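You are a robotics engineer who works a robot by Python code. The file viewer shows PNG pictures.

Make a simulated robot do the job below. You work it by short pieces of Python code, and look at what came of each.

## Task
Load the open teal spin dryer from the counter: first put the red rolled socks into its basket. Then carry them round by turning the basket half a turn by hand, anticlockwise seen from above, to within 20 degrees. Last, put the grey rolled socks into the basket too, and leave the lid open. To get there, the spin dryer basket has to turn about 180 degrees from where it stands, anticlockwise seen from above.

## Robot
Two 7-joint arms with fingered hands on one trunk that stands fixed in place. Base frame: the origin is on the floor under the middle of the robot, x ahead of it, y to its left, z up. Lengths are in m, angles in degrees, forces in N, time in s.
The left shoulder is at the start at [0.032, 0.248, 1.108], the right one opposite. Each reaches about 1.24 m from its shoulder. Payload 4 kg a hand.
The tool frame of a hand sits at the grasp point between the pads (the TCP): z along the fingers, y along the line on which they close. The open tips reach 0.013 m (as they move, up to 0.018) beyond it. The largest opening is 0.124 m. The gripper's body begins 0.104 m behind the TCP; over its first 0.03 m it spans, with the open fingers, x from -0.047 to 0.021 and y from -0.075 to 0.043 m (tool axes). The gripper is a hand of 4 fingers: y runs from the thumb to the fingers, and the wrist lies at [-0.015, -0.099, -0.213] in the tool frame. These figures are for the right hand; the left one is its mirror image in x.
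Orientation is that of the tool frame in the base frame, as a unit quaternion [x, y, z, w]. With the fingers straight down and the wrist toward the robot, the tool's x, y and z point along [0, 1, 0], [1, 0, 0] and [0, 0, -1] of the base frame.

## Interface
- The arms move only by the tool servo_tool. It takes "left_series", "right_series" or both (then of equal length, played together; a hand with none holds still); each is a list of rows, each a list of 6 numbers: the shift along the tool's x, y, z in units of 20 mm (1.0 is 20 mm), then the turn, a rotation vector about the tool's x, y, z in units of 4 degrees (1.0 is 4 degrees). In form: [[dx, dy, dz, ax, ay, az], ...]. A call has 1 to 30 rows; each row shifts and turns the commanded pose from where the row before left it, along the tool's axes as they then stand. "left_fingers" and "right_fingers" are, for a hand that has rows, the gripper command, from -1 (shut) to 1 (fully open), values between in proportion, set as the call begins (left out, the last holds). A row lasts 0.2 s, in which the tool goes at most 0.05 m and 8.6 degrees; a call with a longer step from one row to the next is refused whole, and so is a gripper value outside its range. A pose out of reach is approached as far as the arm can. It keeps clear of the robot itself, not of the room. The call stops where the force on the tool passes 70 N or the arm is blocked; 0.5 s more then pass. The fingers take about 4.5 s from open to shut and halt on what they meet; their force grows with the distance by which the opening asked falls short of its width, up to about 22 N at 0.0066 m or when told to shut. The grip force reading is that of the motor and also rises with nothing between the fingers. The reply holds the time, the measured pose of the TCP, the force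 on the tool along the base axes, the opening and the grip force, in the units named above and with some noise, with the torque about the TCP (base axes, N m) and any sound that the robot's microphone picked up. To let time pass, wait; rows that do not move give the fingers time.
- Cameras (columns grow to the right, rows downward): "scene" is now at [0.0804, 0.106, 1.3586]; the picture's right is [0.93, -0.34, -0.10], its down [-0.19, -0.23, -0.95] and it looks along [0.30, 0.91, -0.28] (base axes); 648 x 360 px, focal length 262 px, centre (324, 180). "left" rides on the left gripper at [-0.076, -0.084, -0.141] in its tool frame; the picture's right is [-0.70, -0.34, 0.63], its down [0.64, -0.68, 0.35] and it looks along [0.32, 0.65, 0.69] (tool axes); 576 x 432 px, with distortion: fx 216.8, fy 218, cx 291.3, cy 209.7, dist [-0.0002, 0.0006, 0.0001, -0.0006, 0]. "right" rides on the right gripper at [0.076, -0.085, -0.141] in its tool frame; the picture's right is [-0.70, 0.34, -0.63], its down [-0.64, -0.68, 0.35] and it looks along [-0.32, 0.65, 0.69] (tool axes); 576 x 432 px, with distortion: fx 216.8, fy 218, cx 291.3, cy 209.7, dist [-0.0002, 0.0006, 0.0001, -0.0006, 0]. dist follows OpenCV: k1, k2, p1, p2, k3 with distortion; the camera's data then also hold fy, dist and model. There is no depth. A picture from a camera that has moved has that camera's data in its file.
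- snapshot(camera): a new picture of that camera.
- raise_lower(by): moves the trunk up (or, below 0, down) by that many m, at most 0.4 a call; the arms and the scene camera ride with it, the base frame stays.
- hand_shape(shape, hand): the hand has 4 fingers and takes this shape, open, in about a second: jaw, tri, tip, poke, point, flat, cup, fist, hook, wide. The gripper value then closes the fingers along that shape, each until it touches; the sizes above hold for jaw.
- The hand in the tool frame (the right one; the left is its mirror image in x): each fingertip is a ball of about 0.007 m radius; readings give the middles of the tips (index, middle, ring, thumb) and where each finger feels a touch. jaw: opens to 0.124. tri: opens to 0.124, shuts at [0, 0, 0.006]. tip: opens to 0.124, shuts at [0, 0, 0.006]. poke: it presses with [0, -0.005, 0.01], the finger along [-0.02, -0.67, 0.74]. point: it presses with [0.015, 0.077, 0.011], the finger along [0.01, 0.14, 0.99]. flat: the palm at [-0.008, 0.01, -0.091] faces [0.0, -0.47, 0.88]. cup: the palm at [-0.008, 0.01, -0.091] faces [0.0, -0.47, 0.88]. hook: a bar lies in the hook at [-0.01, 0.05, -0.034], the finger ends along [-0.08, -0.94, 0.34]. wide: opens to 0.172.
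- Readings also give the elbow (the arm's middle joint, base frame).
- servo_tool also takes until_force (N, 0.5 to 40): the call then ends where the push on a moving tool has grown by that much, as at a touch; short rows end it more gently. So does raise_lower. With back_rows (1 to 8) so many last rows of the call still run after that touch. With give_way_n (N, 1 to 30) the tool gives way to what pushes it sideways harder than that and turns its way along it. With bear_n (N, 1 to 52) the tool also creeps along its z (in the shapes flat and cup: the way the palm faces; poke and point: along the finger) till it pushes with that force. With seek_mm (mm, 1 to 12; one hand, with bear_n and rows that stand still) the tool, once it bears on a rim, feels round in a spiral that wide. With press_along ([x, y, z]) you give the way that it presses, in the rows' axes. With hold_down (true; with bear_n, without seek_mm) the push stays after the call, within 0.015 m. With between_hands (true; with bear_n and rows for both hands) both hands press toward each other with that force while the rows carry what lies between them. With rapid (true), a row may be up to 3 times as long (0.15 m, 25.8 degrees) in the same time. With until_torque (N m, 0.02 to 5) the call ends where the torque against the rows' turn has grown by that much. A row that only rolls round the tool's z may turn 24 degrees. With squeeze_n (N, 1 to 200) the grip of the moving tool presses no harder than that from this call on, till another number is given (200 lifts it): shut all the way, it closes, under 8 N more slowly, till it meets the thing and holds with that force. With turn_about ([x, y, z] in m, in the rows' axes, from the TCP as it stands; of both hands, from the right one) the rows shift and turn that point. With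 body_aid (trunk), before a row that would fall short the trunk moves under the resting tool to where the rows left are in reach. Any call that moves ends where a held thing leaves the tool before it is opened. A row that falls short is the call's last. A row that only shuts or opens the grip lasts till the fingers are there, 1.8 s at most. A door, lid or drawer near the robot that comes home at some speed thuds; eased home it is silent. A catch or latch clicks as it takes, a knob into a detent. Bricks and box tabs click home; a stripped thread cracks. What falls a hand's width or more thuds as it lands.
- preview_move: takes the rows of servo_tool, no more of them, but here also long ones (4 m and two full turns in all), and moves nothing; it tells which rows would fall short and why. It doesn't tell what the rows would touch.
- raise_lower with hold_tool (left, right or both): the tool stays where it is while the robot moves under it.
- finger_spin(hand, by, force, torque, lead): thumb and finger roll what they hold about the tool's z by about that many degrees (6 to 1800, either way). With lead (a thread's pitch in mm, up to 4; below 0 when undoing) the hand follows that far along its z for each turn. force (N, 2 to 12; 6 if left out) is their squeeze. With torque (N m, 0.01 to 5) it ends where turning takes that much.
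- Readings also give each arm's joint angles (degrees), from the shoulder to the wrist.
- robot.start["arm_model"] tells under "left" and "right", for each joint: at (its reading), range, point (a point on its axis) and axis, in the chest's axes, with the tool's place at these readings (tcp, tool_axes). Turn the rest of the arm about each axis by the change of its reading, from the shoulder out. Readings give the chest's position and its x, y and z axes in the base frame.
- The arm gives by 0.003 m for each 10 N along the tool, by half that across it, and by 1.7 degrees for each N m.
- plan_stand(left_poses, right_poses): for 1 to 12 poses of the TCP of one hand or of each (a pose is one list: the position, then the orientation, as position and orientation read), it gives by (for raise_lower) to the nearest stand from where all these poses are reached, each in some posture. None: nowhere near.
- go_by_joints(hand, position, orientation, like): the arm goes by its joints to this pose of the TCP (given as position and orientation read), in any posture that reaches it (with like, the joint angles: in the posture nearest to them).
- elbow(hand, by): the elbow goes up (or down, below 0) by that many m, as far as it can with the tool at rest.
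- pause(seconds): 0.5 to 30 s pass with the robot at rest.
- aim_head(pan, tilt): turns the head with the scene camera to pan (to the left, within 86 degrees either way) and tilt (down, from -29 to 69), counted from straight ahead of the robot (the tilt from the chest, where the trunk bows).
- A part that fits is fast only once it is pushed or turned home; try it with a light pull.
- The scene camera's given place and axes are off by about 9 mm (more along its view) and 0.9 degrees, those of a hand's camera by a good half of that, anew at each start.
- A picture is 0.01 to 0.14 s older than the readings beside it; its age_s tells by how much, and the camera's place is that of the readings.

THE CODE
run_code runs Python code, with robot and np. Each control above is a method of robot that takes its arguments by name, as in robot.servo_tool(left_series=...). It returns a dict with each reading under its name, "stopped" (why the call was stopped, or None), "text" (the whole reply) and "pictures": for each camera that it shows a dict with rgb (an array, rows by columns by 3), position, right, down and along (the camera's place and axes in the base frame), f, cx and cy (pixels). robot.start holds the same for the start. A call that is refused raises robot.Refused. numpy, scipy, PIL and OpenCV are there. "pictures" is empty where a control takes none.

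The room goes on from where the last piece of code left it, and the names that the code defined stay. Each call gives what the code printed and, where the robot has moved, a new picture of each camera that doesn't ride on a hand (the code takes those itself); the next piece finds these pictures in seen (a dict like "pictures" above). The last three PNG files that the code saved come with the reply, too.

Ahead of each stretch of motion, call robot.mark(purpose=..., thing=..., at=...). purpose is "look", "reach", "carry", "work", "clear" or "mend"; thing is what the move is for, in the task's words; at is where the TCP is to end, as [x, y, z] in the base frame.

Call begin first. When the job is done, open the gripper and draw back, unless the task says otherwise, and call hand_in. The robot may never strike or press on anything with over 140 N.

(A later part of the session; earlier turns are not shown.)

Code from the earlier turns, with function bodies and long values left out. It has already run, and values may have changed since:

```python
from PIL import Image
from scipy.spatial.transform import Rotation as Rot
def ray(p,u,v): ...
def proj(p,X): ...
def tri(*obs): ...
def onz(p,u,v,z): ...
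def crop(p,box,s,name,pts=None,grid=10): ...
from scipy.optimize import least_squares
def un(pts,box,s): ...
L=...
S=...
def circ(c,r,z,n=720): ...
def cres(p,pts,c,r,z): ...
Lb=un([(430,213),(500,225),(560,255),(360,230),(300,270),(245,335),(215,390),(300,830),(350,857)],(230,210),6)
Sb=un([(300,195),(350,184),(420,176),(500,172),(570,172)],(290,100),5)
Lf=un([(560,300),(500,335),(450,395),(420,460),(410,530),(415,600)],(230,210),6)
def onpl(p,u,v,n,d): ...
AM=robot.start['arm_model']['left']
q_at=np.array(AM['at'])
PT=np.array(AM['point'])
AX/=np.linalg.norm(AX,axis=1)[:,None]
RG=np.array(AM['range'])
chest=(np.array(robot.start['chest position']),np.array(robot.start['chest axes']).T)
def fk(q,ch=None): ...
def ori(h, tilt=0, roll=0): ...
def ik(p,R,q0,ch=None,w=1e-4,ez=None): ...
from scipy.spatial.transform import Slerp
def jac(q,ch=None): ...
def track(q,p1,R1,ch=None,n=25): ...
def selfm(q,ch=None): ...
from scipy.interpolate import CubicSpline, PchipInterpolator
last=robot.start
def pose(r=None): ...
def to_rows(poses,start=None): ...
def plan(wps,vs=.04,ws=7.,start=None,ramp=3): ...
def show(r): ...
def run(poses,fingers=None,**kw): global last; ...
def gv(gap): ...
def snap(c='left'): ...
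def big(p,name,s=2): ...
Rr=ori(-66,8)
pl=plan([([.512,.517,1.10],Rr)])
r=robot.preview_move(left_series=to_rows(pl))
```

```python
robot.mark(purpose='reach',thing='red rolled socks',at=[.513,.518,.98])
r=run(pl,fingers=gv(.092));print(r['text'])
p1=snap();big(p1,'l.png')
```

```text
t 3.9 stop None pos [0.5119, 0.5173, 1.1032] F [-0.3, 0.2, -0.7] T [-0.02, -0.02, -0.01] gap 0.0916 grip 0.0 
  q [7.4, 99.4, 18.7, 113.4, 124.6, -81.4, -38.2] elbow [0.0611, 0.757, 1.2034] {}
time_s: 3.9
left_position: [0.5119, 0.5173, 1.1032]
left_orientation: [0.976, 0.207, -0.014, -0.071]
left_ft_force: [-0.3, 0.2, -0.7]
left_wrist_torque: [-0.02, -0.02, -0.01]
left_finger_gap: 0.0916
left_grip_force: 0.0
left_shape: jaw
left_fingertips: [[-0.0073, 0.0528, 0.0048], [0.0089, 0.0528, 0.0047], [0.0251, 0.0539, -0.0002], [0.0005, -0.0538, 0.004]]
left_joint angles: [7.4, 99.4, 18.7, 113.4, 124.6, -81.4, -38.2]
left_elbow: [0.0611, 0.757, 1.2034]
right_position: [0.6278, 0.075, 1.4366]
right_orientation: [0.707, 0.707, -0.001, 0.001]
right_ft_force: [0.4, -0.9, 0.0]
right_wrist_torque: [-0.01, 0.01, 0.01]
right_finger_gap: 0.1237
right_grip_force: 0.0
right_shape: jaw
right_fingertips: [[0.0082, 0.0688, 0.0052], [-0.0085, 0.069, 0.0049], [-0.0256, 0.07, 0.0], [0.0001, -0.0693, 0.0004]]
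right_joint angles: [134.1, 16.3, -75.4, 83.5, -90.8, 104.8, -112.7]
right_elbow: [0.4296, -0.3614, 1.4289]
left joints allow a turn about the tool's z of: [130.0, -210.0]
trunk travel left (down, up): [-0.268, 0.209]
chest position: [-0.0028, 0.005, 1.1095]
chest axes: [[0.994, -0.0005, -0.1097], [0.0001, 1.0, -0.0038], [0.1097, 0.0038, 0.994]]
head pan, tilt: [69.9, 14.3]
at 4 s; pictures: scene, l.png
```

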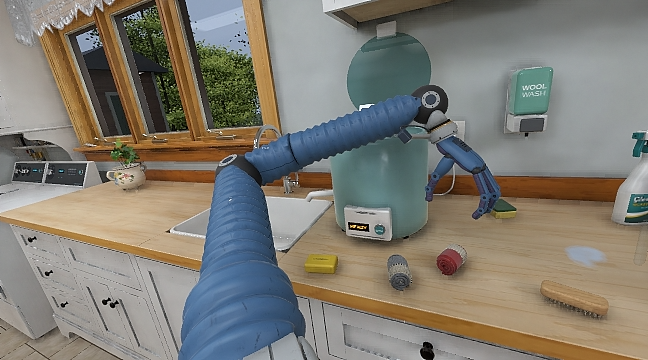

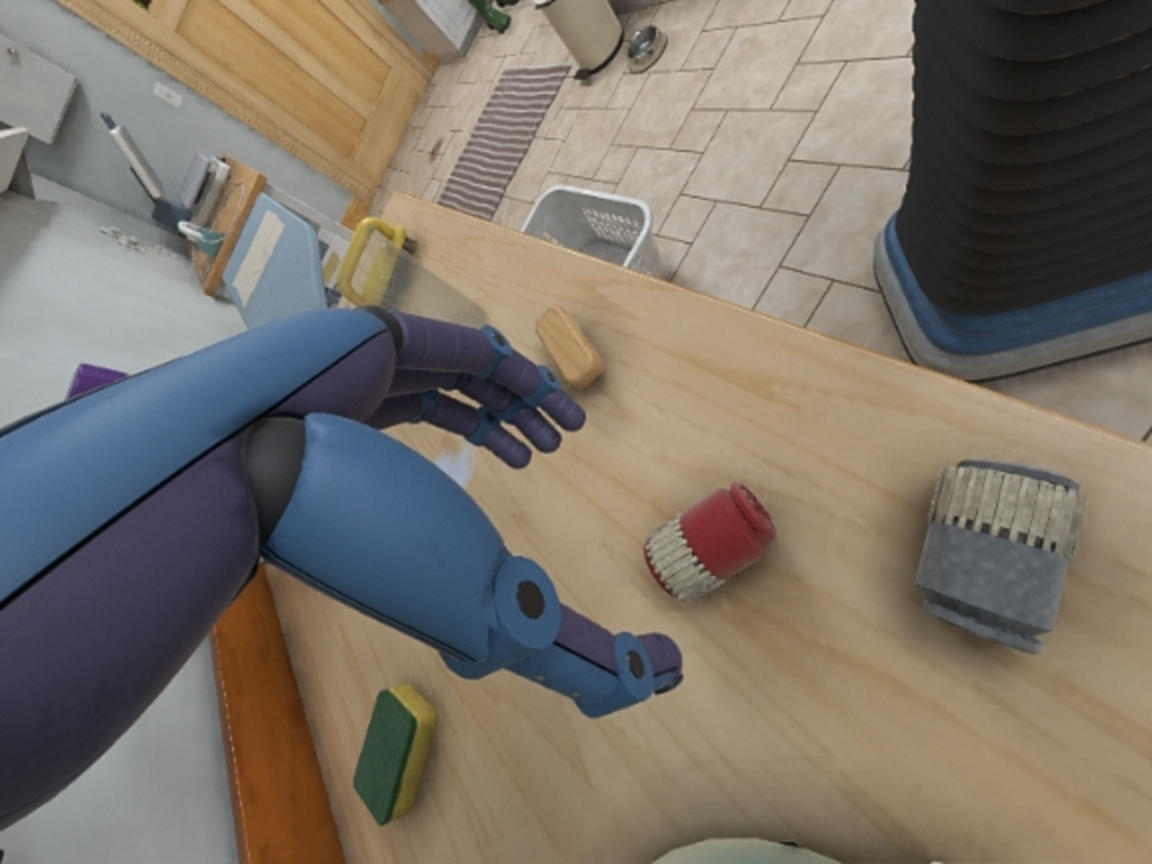

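```python
s1=seen['scene']
print('red',tri((p0_left,431,243),(p1,355.5,271)),tri((p0_scene,451.5,259.5),(p1,355.5,271)),tri((p0_scene,451.5,259.5),(p0_left,431,243),(p1,355.5,271)))
print('grey',tri((p0_left,465,293.5),(p1,499,273)),tri((p0_scene,399,272),(p1,499,273)))
def tips(r=None):
    r=r or last;p,R=pose(r);return np.array(r['left_fingertips'])@R.T+p
def cyl(c,h,r=.025,L=.075):
    a=np.array([np.cos(np.radians(h)),np.sin(np.radians(h)),0]);b=np.cross([0,0,1],a);t=np.linspace(0,2*np.pi,30)
    ring=r*(np.outer(np.cos(t),b)+np.outer(np.sin(t),[0,0,1]))
    return np.vstack([np.array(c)+ring+s*a*L/2 for s in (-1,1)])
pts=np.vstack([tips(),cyl([.513,.518,.975],24),cyl([.379,.541,.975],60)])
crop(p1,(230,170,560,370),4,'a.png',proj(p1,pts))
crop(s1,(370,70,520,300),5,'b.png',proj(s1,pts))
q=np.array(last['left_joint angles'])
for k,x in selfm(q):print(k,x.round(0),fk(x)[2][3].round(2))
```

```text
red (array([0.5255, 0.5176, 0.9364]), [0.0017, 0.0017]) (array([0.5147, 0.5214, 0.972 ]), [0.0006, 0.0006]) (array([0.5138, 0.5197, 0.9733]), [0.0001, 0.0022, 0.0021])
grey (array([0.3781, 0.5422, 0.9568]), [0.0008, 0.0008]) (array([0.3812, 0.542 , 0.971 ]), [0.0016, 0.0016])
-29 [-73.  94. 106. 113. 118. -90. -33.] [0.1  0.76 1.13]
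-23 [-57.  93.  89. 113. 119. -89. -33.] [0.09 0.76 1.14]
-17 [-40.  94.  71. 113. 120. -88. -34.] [0.09 0.76 1.15]
-11 [-23.  94.  54. 113. 120. -87. -35.] [0.08 0.76 1.16]
-5 [ -7.  96.  36. 113. 122. -85. -36.] [0.08 0.76 1.17]
5 [ 15. 109.   4. 113. 132. -73. -45.] [0.04 0.74 1.28]
11 [ 15. 122.  -5. 113. 144. -64. -56.] [0.03 0.69 1.38]
17 [ 12. 133. -12. 113. 158. -58. -68.] [0.03 0.63 1.46]
23 [  8. 144. -17. 113. 172. -55. -82.] [0.05 0.56 1.52]
29 [  4. 154. -23. 113. 187. -55. -96.] [0.08 0.49 1.57]
at 4 s; pictures: a.png, b.png
```

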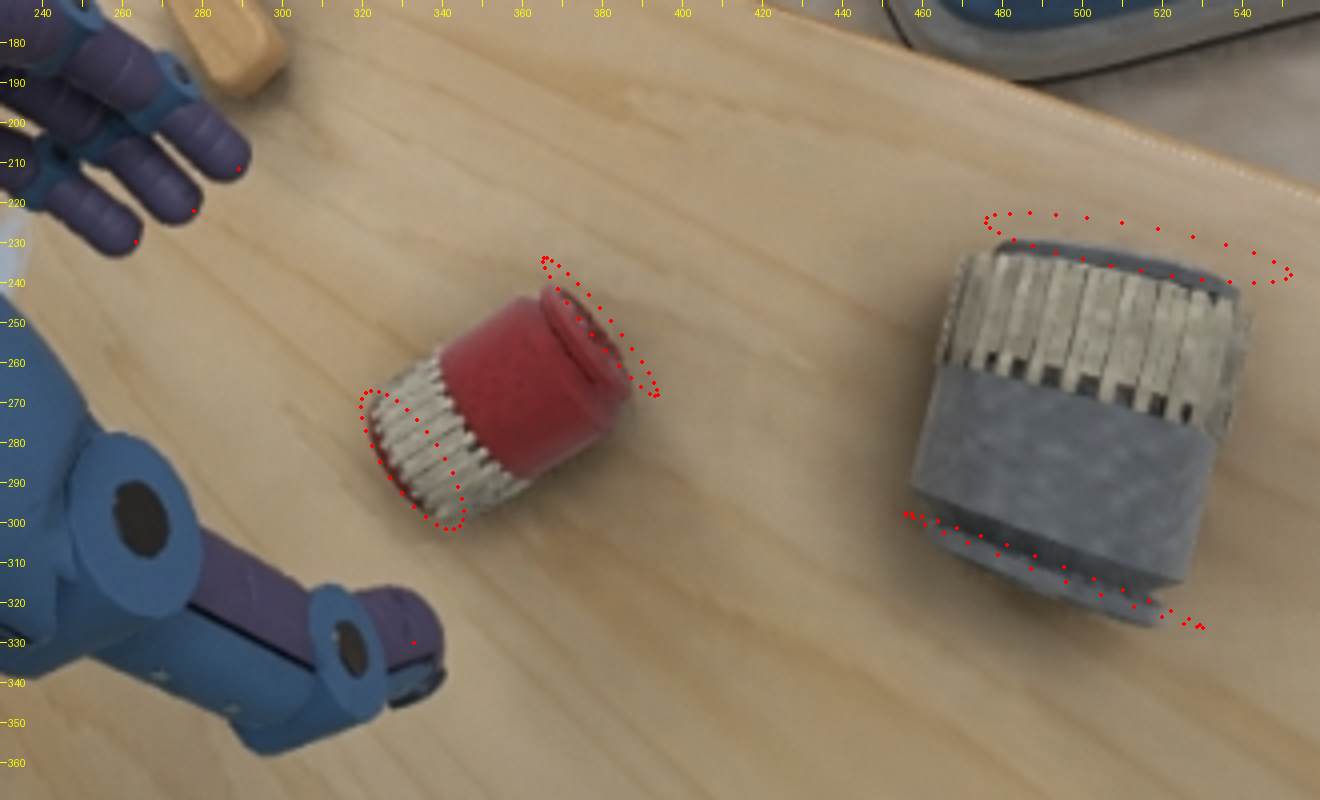

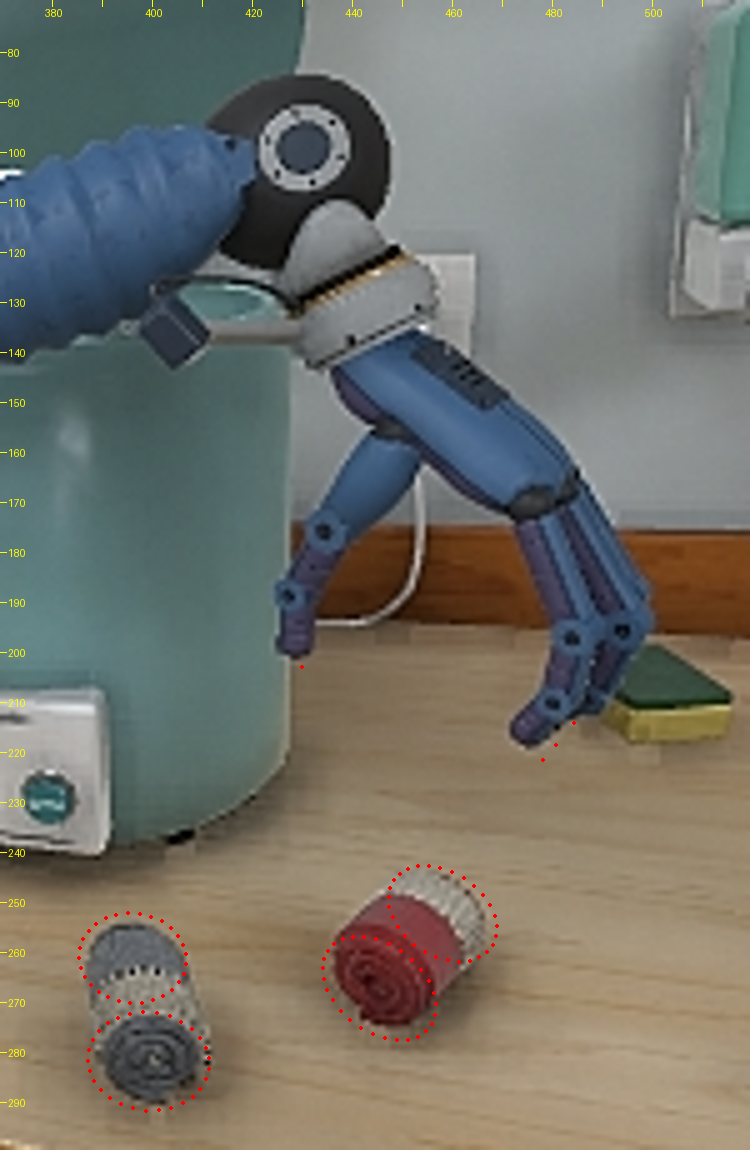

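```python
def montage(items,name,cols=3):
    ims=[]
    for p,box,s,pts in items:
        crop(p,box,s,'/tmp/t.png',pts,grid=5 if s>=8 else 10);ims.append(Image.open('/tmp/t.png').copy())
    w=max(i.width for i in ims);h=max(i.height for i in ims)
    M=Image.new('RGB',(w*cols,h*((len(ims)+cols-1)//cols)))
    for k,i in enumerate(ims):M.paste(i,((k%cols)*w,(k//cols)*h))
    M.save(name)
r0=robot.start;r1=last
montage([(p0_scene,(335,0,425,30),12,proj(p0_scene,tips(r0))),(s1,(415,185,505,225),12,proj(s1,tips(r1)))],'a.png',1)
montage([(p0_left,(240,180,300,240),9,proj(p0_left,tips(r0))),(p0_left,(305,325,365,385),9,proj(p0_left,tips(r0))),(p1,(240,180,300,240),9,proj(p1,tips(r1))),(p1,(295,300,355,360),9,proj(p1,tips(r1)))],'b.png',2)
montage([(p0_left,(315,175,355,215),9,None),(p1,(165,335,245,415),4,None),(p0_scene,(480,185,520,225),9,None),(p0_left,(445,155,485,195),9,None),(p1,(260,150,310,200),7,None),(p0_scene,(535,265,615,345),4,None)],'c.png',3)
```

```text
at 4 s; pictures: b.png, t.png, c.png
```

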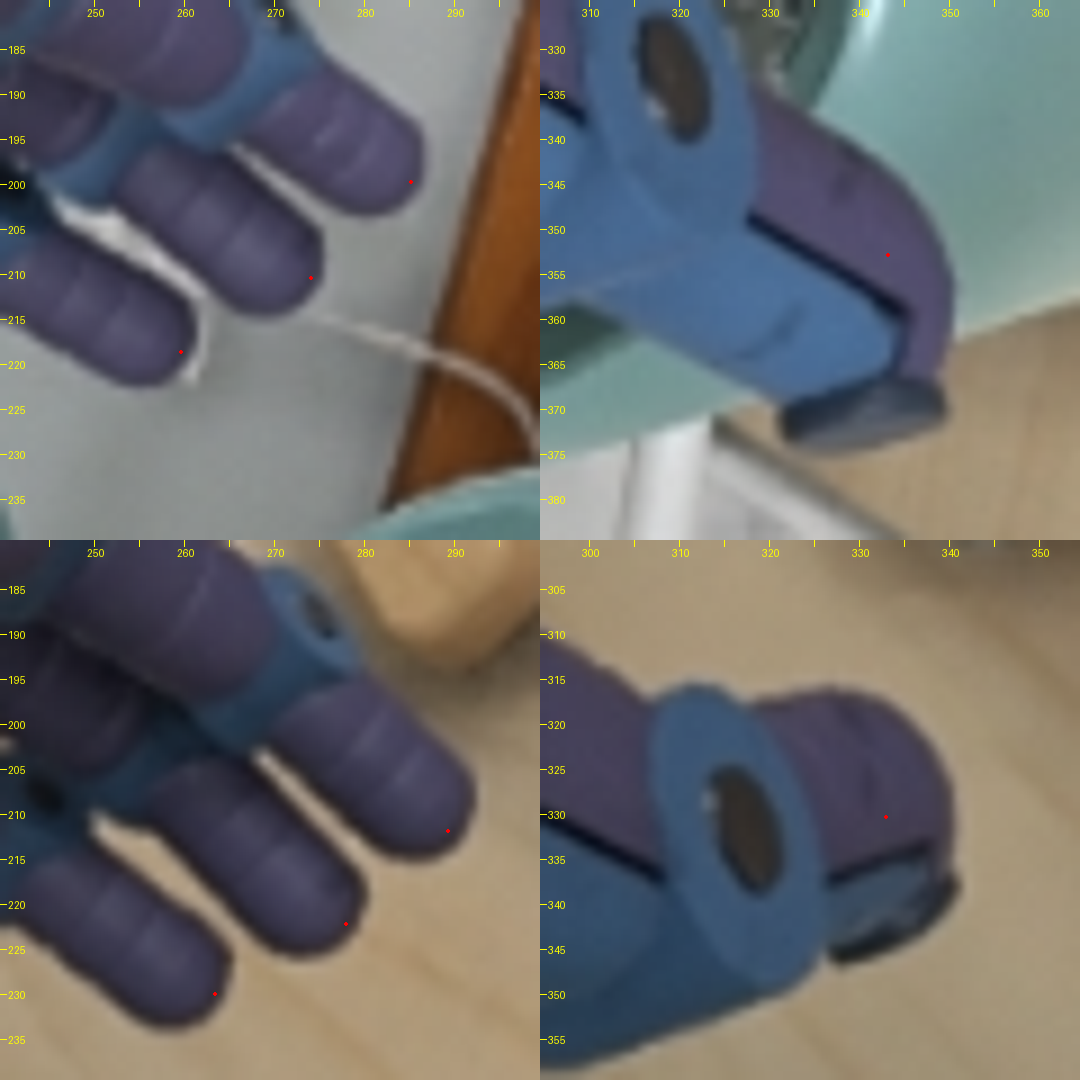

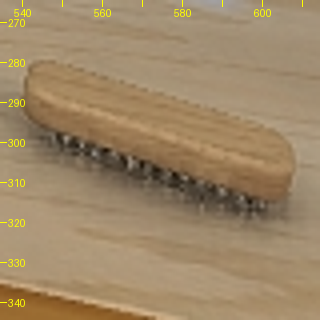

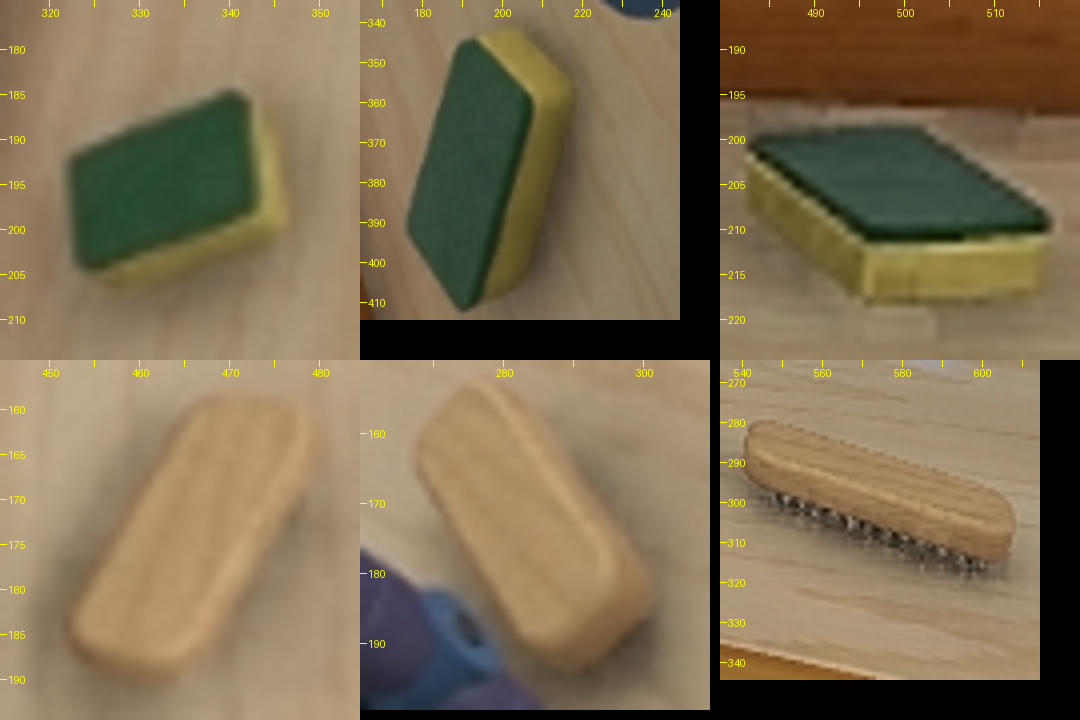

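View /workdir/runs/start0/a.png

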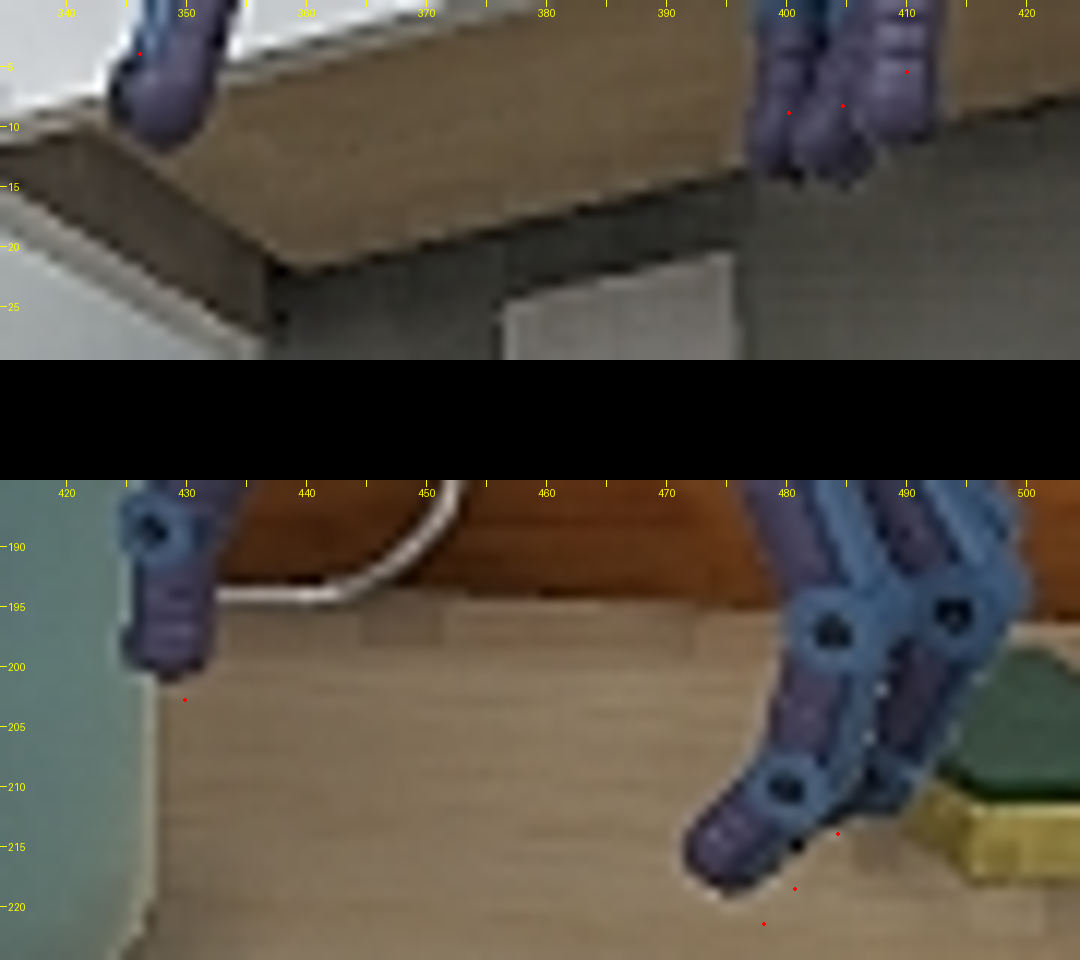

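```python
def corr(p,e):
    M=np.c_[p['right'],p['down'],p['along']];M2=M@Rot.from_rotvec(e[3:]).as_matrix()
    q=dict(p);q['position']=p['position']+M@e[:3];q['right'],q['down'],q['along']=M2.T;return q
t0=tips(r0);t1=tips(r1)
known=[('s',p0_scene,t0[3],(348.3,8),1.2),('s',p0_scene,t0[0],(399.8,11),1.2),('s',p0_scene,t0[2],(409.5,8),1.2),('s',s1,t1[3],(428.8,198),1.2),('s',s1,t1[0],(475,215.3),1.2),
 ('l',p0_left,t0[0],(280.3,197),2),('l',p0_left,t0[2],(255,216),2),('l',p1,t1[0],(285.5,208.5),2),('l',p1,t1[2],(258.5,227),2),('l',p0_left,t0[3],(340,357),4),('l',p1,t1[3],(330,328),4)]
feat={'red':[('s',p0_scene,(451.5,259.3)),('l',p0_left,(431,242.5)),('l',p1,(355,271))],
'grey':[('s',p0_scene,(399,271.5)),('l',p0_left,(464.5,293)),('l',p1,(497,276))],
'sponge':[('s',p0_scene,(499,204)),('l',p0_left,(332.5,194.7)),('l',p1,(191.3,375.5))],
'brush':[('s',p0_scene,(574,292)),('l',p0_left,(465,173.5)),('l',p1,(281.5,170.5))],
'button':[('s',p0_scene,(379.5,229)),('l',p0_left,(401,305))],
'disp':[('s',p0_scene,(358.5,226)),('l',p0_left,(394,330.5))],
'soap':[('s',p0_scene,(320.5,258.3)),('l',p0_left,(462,389))]}
def bundle():
    names=list(feat);X0=np.array([tri(*[(p,*uv) for c,p,uv in feat[n]])[0] for n in names])
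    def f(x):
        E={'s':x[:6],'l':x[6:12]};X=x[12:].reshape(-1,3);r=[x[:6]/np.array([.005,.005,.012,.009,.009,.009]),x[6:12]/np.array([.003,.003,.006,.005,.005,.005])]
        for c,p,P,uv,s in known:r.append((proj(corr(p,E[c]),P)[0]-uv)/s)
        for n,P in zip(names,X):
            for c,p,uv in feat[n]:r.append((proj(corr(p,E[c]),P)[0]-uv)/1.)
        return np.concatenate(r)
    s=least_squares(f,np.r_[np.zeros(12),X0.ravel()],x_scale=.01)
    sd=np.sqrt(np.diag(np.linalg.inv(s.jac.T@s.jac)))
    print(s.x[:6],s.x[6:12],'\n',s.fun.round(1))
    for n,P,d in zip(names,s.x[12:].reshape(-1,3),sd[12:].reshape(-1,3)):print(n,P,d)
    return s.x[:6],s.x[6:12]
Es,El=bundle()
a=corr(p0_left,El);b=corr(p0_scene,Es)
f=least_squares(lambda x:cres(a,L,x[:2],x[2],x[3])+cres(b,S,x[:2],x[2],x[3]),[.5,.8,.13,1.26],diff_step=1e-3);print(f.x)
C=f.x[:2]
g=least_squares(lambda x:cres(a,Lb,C,x[0],x[1])+cres(b,Sb,C,x[0],x[1]),[.11,1.22],diff_step=1e-3);print(g.x)
h=least_squares(lambda x:cres(a,Lf,C,x[0],x[1]),[.11,1.1],diff_step=1e-3);print(h.x)
```

```text
[-0.0061  0.0044 -0.0241 -0.0061 -0.0019  0.0063] [ 0.0037  0.0016  0.0053 -0.005  -0.003  -0.0013] 
 [-1.2  0.9 -2.  -0.7 -0.2  0.7  1.2  0.5  0.9 -1.  -0.6 -0.3 -0.5 -0.4  7.7 -2.4 -8.3  2.7  0.2 -0.1  0.1 -0.1  0.8 -0.1  0.5  0.   0.2  0.3  0.6  0.3 -0.2
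 -0.6 -0.2  0.7  0.1 -0.  -0.7  0.1  0.2 -0.3 -0.8  0.1 -0.8 -0.2  0.  -0.4  0.8  0.2  1.   0.6 -0.2  0.5 -0.6  0.5  0.4 -0.5 -0.7  0.2  0.6 -0.  -0.   0.5
  0.4 -0.  -0.   0.3 -0.2 -0.   0.  -0.1]
red [0.521  0.5212 0.9503] [0.002  0.0013 0.004 ]
grey [0.3813 0.5456 0.9479] [0.0013 0.0012 0.0037]
sponge [0.8726 0.6653 0.9627] [0.0074 0.0034 0.0053]
brush [0.6213 0.3249 0.9596] [0.0026 0.0018 0.0031]
button [0.4193 0.6849 0.9889] [0.0025 0.0033 0.0048]
disp [0.3785 0.7389 0.9859] [0.0025 0.0037 0.0051]
soap [0.2299 0.6842 0.954 ] [0.002  0.0032 0.0049]
[0.5136 0.8367 0.1422 1.2439]
[0.1241 1.2186]
[0.1224 1.053 ]
at 4 s; pictures: none, as the robot has not moved
```

```python
print(proj(p0_scene,t0))
known[1]=('s',p0_scene,t0[2],(399.8,11),1.2);known[2]=('s',p0_scene,t0[0],(409.5,8),1.2)
Es,El=bundle()
a=corr(p0_left,El);b=corr(p0_scene,Es)
f=least_squares(lambda x:cres(a,L,x[:2],x[2],x[3])+cres(b,S,x[:2],x[2],x[3]),[.5,.8,.13,1.26],diff_step=1e-3);print(f.x)
C=f.x[:2]
g=least_squares(lambda x:cres(a,Lb,C,x[0],x[1])+cres(b,Sb,C,x[0],x[1]),[.11,1.22],diff_step=1e-3);print(g.x)
h=least_squares(lambda x:cres(a,Lf,C,x[0],x[1]),[.11,1.1],diff_step=1e-3);print(h.x)
q=np.array(last['left_joint angles']);sm=dict(selfm(q))
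for k in (5,11,17):
    q=sm[k].copy();print('k',k)
    for name,p,R in [('red-66',[.521,.521,.955],ori(-66,8)),('up',[.52,.6,1.28],ori(-50,8)),('over',[.56,.84,1.30],ori(-20,8)),('in',[.56,.84,1.085],ori(-20,8)),('over',[.56,.84,1.30],ori(-20,8)),('up',[.42,.62,1.28],ori(-30,8)),('grey',[.38,.545,.955],ori(-30,8))]:
        q=track(q,p,R);print(name,q.round(0),fk(q)[2][3].round(2),fk(q)[2][5].round(2))
```

```text
[[410.0954   5.5044]
 [404.7782   8.302 ]
 [400.2167   8.9327]
 [346.1555   3.9759]]
[-0.0075  0.0039 -0.0225 -0.006   0.0007  0.0069] [ 0.0037  0.0017  0.0052 -0.0047 -0.0031 -0.001 ] 
 [-1.5  0.8 -1.9 -0.7  0.1  0.8  1.2  0.6  0.9 -0.9 -0.6 -0.2 -0.5 -0.6 -0.2  0.1 -0.3 -0.   0.3  0.1  0.3  0.1  0.8 -0.1  0.5  0.1  0.2  0.3  0.6  0.3 -0.2
 -0.6 -0.2  0.7  0.1 -0.  -0.7  0.2  0.2 -0.3 -0.7  0.1 -0.8 -0.2  0.  -0.4  0.7  0.3  1.   0.6 -0.3  0.5 -0.6  0.4  0.4 -0.5 -0.6  0.2  0.5 -0.  -0.   0.5
  0.4 -0.  -0.   0.3 -0.2 -0.   0.  -0.2]
red [0.5208 0.5212 0.9509] [0.002  0.0013 0.004 ]
grey [0.3813 0.5456 0.9488] [0.0013 0.0012 0.0037]
sponge [0.8733 0.6653 0.9624] [0.0074 0.0034 0.0053]
brush [0.6209 0.3252 0.9601] [0.0026 0.0018 0.0031]
button [0.4193 0.6847 0.9897] [0.0025 0.0033 0.0048]
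disp [0.3787 0.7387 0.9867] [0.0025 0.0037 0.0051]
soap [0.2302 0.6841 0.9551] [0.002  0.0032 0.0049]
[0.5137 0.8366 0.1422 1.2441]
[0.124 1.219]
[0.1227 1.0528]
k 5
red-66 [ 12. 102.  -6. 116. 122. -64. -47.] [0.06 0.76 1.21] [0.51 0.59 1.18]
up [ 15. 119.   9.  94. 140. -82. -41.] [0.03 0.7  1.37] [0.49 0.66 1.5 ]
over [  3. 122.   5.  63. 137. -83. -39.] [0.08 0.69 1.38] [0.5  0.88 1.52]
in [ 15. 110. -11.  80. 126. -68. -36.] [0.04 0.74 1.28] [0.5  0.88 1.31]
over [  3. 122.   5.  63. 137. -83. -39.] [0.08 0.69 1.38] [0.5  0.88 1.52]
up [ 40. 121. -11. 105. 134. -80. -22.] [-0.09  0.69  1.35] [0.37 0.67 1.5 ]
grey [ 50. 122. -49. 134. 114. -46. -16.] [-0.12  0.7   1.3 ] [0.33 0.59 1.18]
k 11
red-66 [  6. 116. -10. 116. 136. -52. -58.] [0.07 0.72 1.33] [0.51 0.59 1.18]
up [ 16. 130.  -2.  94. 152. -76. -50.] [0.01 0.65 1.44] [0.49 0.66 1.5 ]
over [  3. 129.  -7.  63. 150. -78. -46.] [0.09 0.65 1.43] [0.5  0.88 1.52]
in [  9. 120. -19.  80. 143. -60. -45.] [0.06 0.7  1.36] [0.5  0.88 1.31]
over [  3. 129.  -7.  63. 150. -78. -46.] [0.09 0.65 1.43] [0.5  0.88 1.52]
up [ 34. 136. -19. 105. 149. -70. -35.] [-0.11  0.62  1.45] [0.37 0.67 1.5 ]
grey [ 32. 132. -43. 134. 129. -32. -29.] [-0.09  0.65  1.42] [0.33 0.59 1.18]
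k 17
red-66 [  1. 127. -14. 116. 151. -45. -71.] [0.09 0.67 1.41] [0.51 0.59 1.18]
up [ 14. 140. -12.  94. 164. -72. -61.] [0.01 0.59 1.5 ] [0.49 0.66 1.5 ]
over [  0. 137. -18.  63. 165. -75. -53.] [0.1  0.61 1.47] [0.5  0.88 1.52]
in [  2. 129. -25.  80. 160. -55. -55.] [0.09 0.66 1.42] [0.5  0.88 1.31]
over [  0. 137. -18.  63. 165. -75. -53.] [0.1  0.61 1.47] [0.5  0.88 1.52]
up [ 28. 148. -26. 105. 164. -64. -49.] [-0.1   0.54  1.52] [0.37 0.67 1.5 ]
grey [ 21. 140. -41. 134. 151. -24. -49.] [-0.04  0.6   1.49] [0.33 0.59 1.18]
at 4 s; pictures: none, as the robot has not moved
```

```python
q=np.array(last['left_joint angles'])
print(fk(q)[0],pose()[0])
off=pose()[0]-fk(q)[0]
tgt=np.array([.519,.520,1.0])
q2=track(sm[11].copy(),tgt-off,Rr);print(q2)
for s in np.linspace(0,1,6):
    p,R,P=fk(q+s*(q2-q));print(p+off,P[5]+off,np.linalg.norm((P[5]+off)[:2]-C),P[3])
```

```text
[0.5068 0.5129 1.1069] [0.5119 0.5173 1.1032]
[ 10.244  117.7066  -9.4263 116.4822 138.4049 -55.8652 -56.9828]
[0.5119 0.5173 1.1032] [0.4971 0.5843 1.3285] 0.2528374549056766 [0.0638 0.7586 1.2041]
[0.5184 0.507  1.0826] [0.5073 0.5757 1.3076] 0.26094899374593505 [0.0629 0.7522 1.2335]
[0.5222 0.5019 1.0612] [0.5131 0.572  1.2859] 0.2645715725002886 [0.061  0.7442 1.2624]
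[0.5235 0.5022 1.0399] [0.5148 0.5731 1.2644] 0.263476325650431 [0.0583 0.7346 1.2907]
[0.5224 0.5082 1.0193] [0.512  0.5788 1.2438] 0.2578227642087211 [0.0547 0.7234 1.3183]
[0.519 0.52  1.   ] [0.5049 0.5886 1.2249] 0.24814729120779352 [0.0502 0.7107 1.3453]
at 4 s; pictures: none, as the robot has not moved
```

```python
robot.mark(purpose='reach',thing='red rolled socks',at=[.519,.520,.96])
tgt=np.array([.518,.520,1.02])
q2=track(sm[11].copy(),tgt-off,Rr)
last=robot.go_by_joints(hand='left',position=list(tgt),orientation=list(Rot.from_matrix(Rr).as_quat()),like=list(q2));show(last)
r2=last
p2=snap();s2=snap('scene')
pts=np.vstack([tips(),cyl([.5208,.5212,.951],24,.027,.076),cyl([.3813,.5456,.949],60,.027,.076)])
crop(p2,(230,100,576,380),4,'a.png',proj(corr(p2,El),pts))
crop(s2,(370,110,520,300),6,'b.png',proj(corr(s2,Es),pts))
```

```text
t 5.8 stop None pos [0.5179, 0.5201, 1.0192] F [0.4, 0.0, -0.5] T [0.0, -0.03, -0.01] gap 0.0916 grip 0.1 
  q [11.2, 118.8, -8.8, 115.8, 140.1, -57.5, -57.3] elbow [0.0453, 0.7089, 1.3518] {}
at 6 s; pictures: scene, a.png, b.png
```

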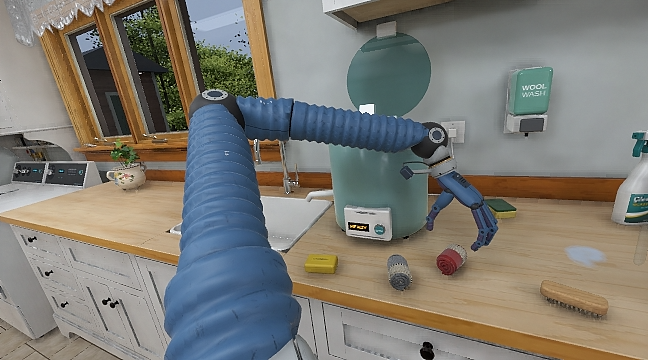

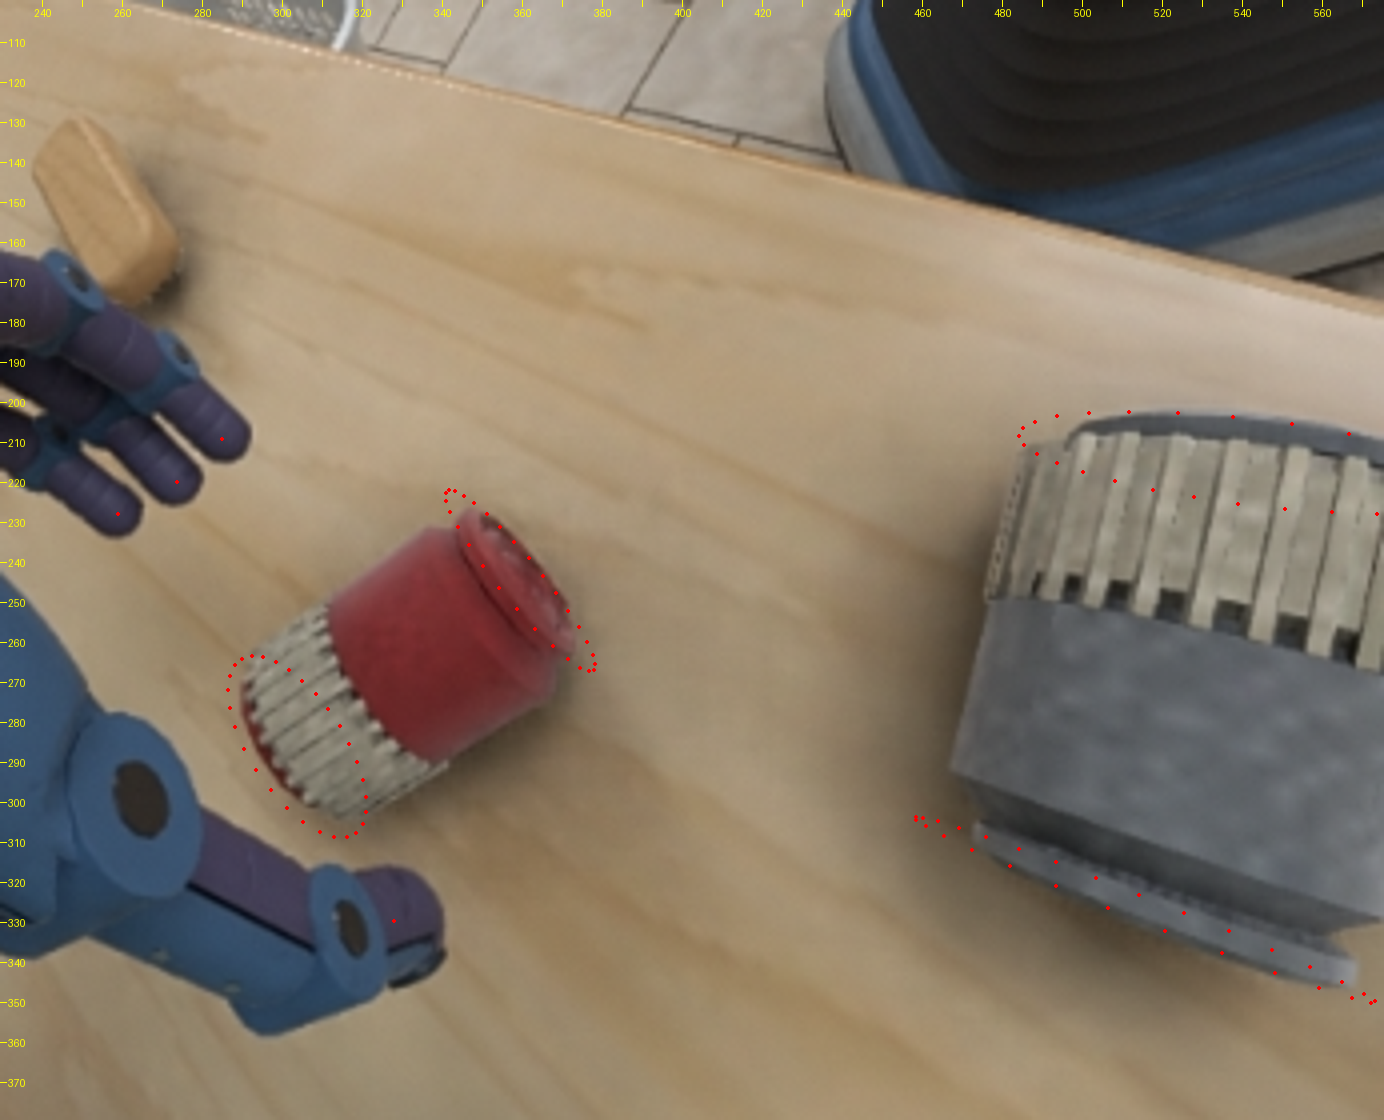

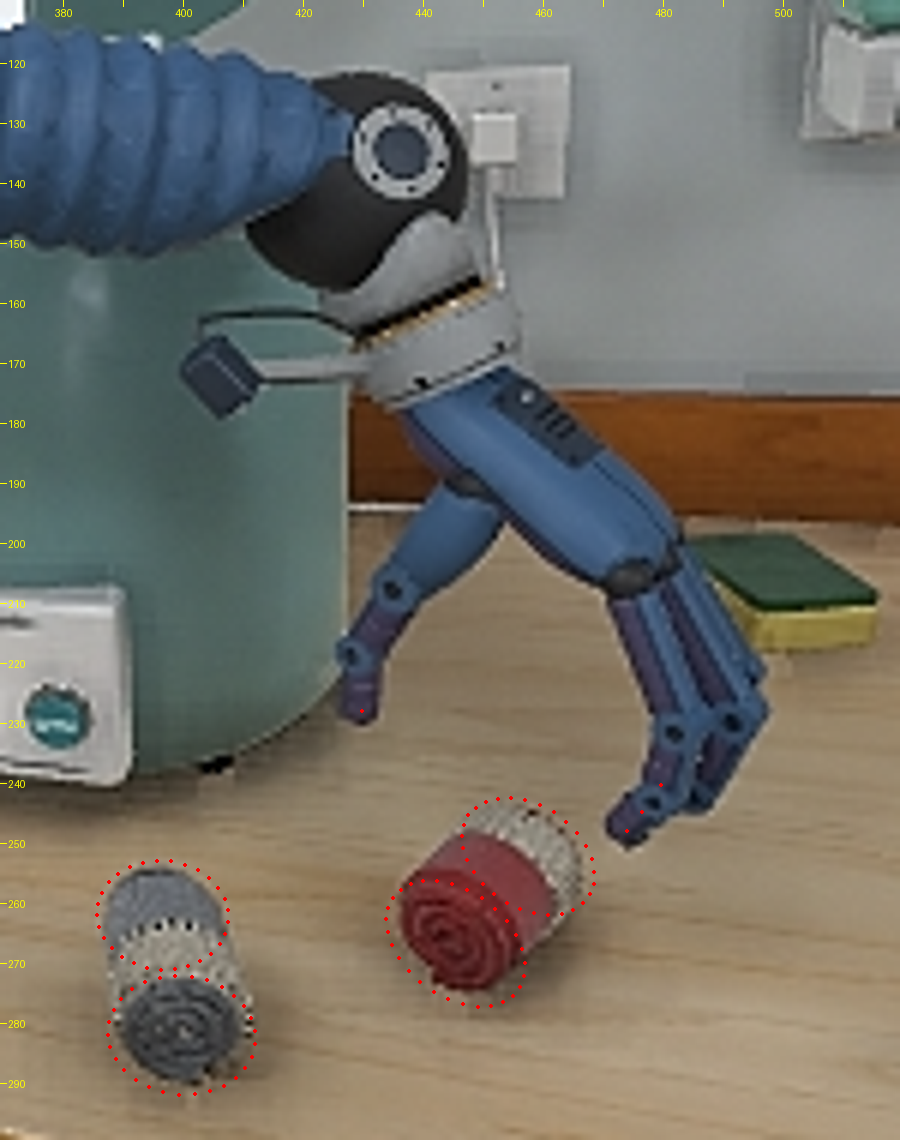

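```python
feat['red'].append(('l',p2,(331,265)));feat['brush'].append(('l',p2,(252.5,149)))
Es,El=bundle()
r=run(plan([([.518,.520,.955],Rr)],vs=.02,ramp=2))
if not r['stopped'] and np.linalg.norm(r['left_ft_force'])<5:
    last=robot.servo_tool(left_series=[[0]*6],left_fingers=-1,squeeze_n=12);show(last);print(last['text'])
p3=snap();big(p3,'l.png')
```

```text
[-0.0081  0.0044 -0.0233 -0.0058  0.0011  0.0077] [ 0.0036  0.0016  0.0048 -0.005  -0.003  -0.0012] 
 [-1.6  0.9 -1.9 -0.6  0.1  0.9  1.2  0.5  0.8 -1.  -0.6 -0.2 -0.4 -0.5 -0.2  0.1 -0.4  0.   0.3 -0.1  0.3 -0.2  0.9 -0.1  0.6  0.   0.3  0.3  0.7  0.3 -0.1
 -0.7 -0.2  0.6  0.2 -0.  -0.7  0.2  0.4 -0.5 -0.2  0.1 -0.6  0.2 -0.9 -0.2  0.  -0.4  0.7  0.1  0.8  0.5 -0.1  0.4 -0.7  0.9  0.6 -0.2  0.2  0.4 -1.2 -0.1
  0.5 -0.  -0.   0.5  0.4 -0.  -0.   0.3 -0.2 -0.   0.  -0.1]
red [0.5208 0.5212 0.9499] [0.0019 0.001  0.0036]
grey [0.3811 0.5458 0.9478] [0.0013 0.0012 0.0037]
sponge [0.8746 0.6659 0.9617] [0.0073 0.0034 0.0053]
brush [0.6207 0.3248 0.958 ] [0.0023 0.0018 0.0025]
button [0.4191 0.6849 0.989 ] [0.0025 0.0033 0.0048]
disp [0.3784 0.7389 0.9861] [0.0024 0.0037 0.0051]
soap [0.2296 0.6842 0.9546] [0.0019 0.0032 0.0049]
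t 7.1 stop None pos [0.5198, 0.5207, 0.9561] F [-0.4, -0.1, -0.3] T [0.03, -0.02, 0.02] gap 0.0916 grip 0.0 
  q [8.0, 116.6, -11.5, 117.6, 135.9, -51.4, -57.6] elbow [0.0612, 0.7179, 1.3348] {}
t 11.4 stop None pos [0.5196, 0.5206, 0.9565] F [-0.2, 0.1, 0.2] T [-0.03, 0.02, 0.0] gap 0.0267 grip 12.1 
  q [8.0, 116.6, -11.5, 117.6, 135.9, -51.4, -57.6] elbow [0.0612, 0.7179, 1.3348] {}
time_s: 11.4
left_position: [0.5196, 0.5206, 0.9565]
left_orientation: [0.975, 0.209, -0.011, -0.068]
left_ft_force: [-0.2, 0.1, 0.2]
left_mean force: [0.04, -0.01, 0.0]
left_wrist_torque: [-0.03, 0.02, 0.0]
left_finger_gap: 0.0267
left_grip_force: 12.1
left_shape: jaw
left_fingertips: [[-0.0079, 0.0014, 0.005], [0.0084, 0.0025, 0.0051], [0.0262, 0.0033, 0.0003], [-0.0014, -0.0381, 0.0062]]
left_joint angles: [8.0, 116.6, -11.5, 117.6, 135.9, -51.4, -57.6]
left_elbow: [0.0612, 0.7179, 1.3348]
right_position: [0.6278, 0.075, 1.4366]
right_orientation: [0.707, 0.707, -0.001, 0.001]
right_ft_force: [-0.8, 0.8, 0.4]
right_mean force: [0.06, 0.01, 0.05]
right_wrist_torque: [0.0, -0.05, -0.02]
right_finger_gap: 0.1237
right_grip_force: 0.0
right_shape: jaw
right_fingertips: [[0.0082, 0.0688, 0.0052], [-0.0085, 0.069, 0.0049], [-0.0256, 0.07, 0.0], [0.0001, -0.0693, 0.0004]]
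right_joint angles: [134.0, 16.3, -75.4, 83.5, -90.8, 104.7, -112.7]
right_elbow: [0.4249, -0.3618, 1.4301]
left joints allow a turn about the tool's z of: [140.0, -50.0]
trunk travel left (down, up): [-0.268, 0.209]
chest position: [-0.0039, 0.0049, 1.1109]
chest axes: [[0.994, -0.0004, -0.1092], [0.0, 1.0, -0.0037], [0.1092, 0.0036, 0.994]]
head pan, tilt: [69.9, 14.3]
at 12 s; pictures: scene, l.png
```

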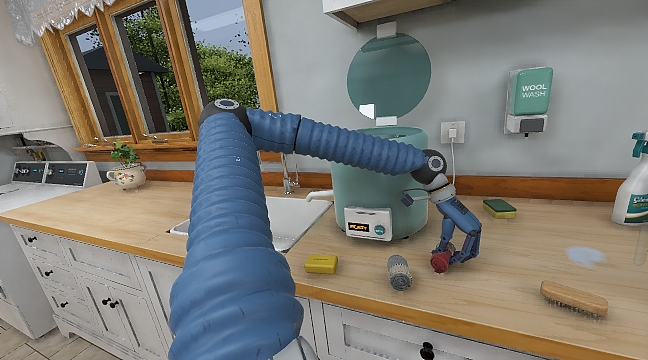

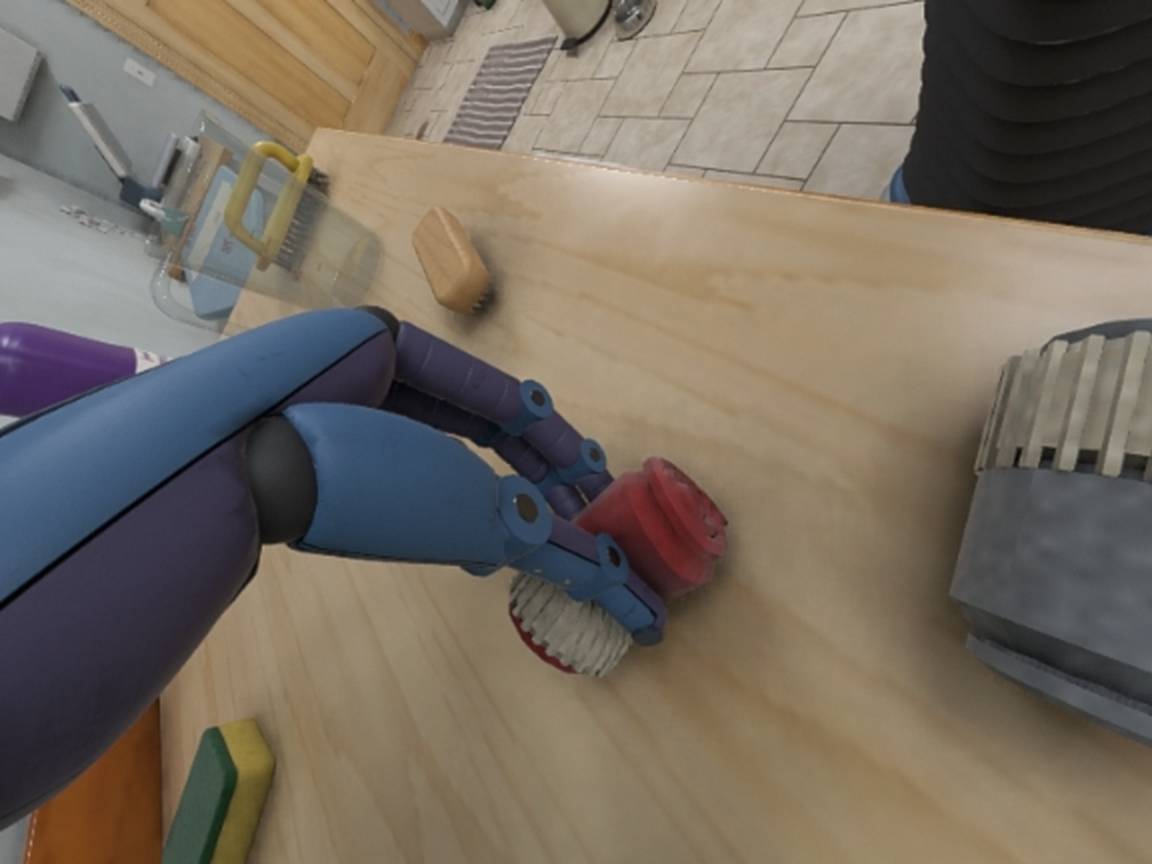

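```python
s3=seen['scene'];r3=last
crop(s3,(410,220,490,290),12,'a.png',proj(corr(s3,Es),tips()),grid=5)
crop(p3,(230,200,390,360),6,'b.png',proj(corr(p3,El),tips()))
X=tri((corr(s3,Es),439.3,264.5),(corr(p3,El),347,248));print(X);p,R=pose();print(R.T@(X[0]-p))
o,d=ray(corr(p3,El),308,284);
for z in (.95,.955,.96):print(R.T@(onz(corr(p3,El),308,284,z)-p))
```

```text
(array([0.4808, 0.5206, 0.9494]), [0.0013, 0.0013])
[-0.0354 -0.0148  0.009 ]
[ 0.005  -0.0201  0.0094]
[ 0.0023 -0.0223  0.0046]
[-0.0004 -0.0244 -0.0002]
at 12 s; pictures: a.png, b.png
```

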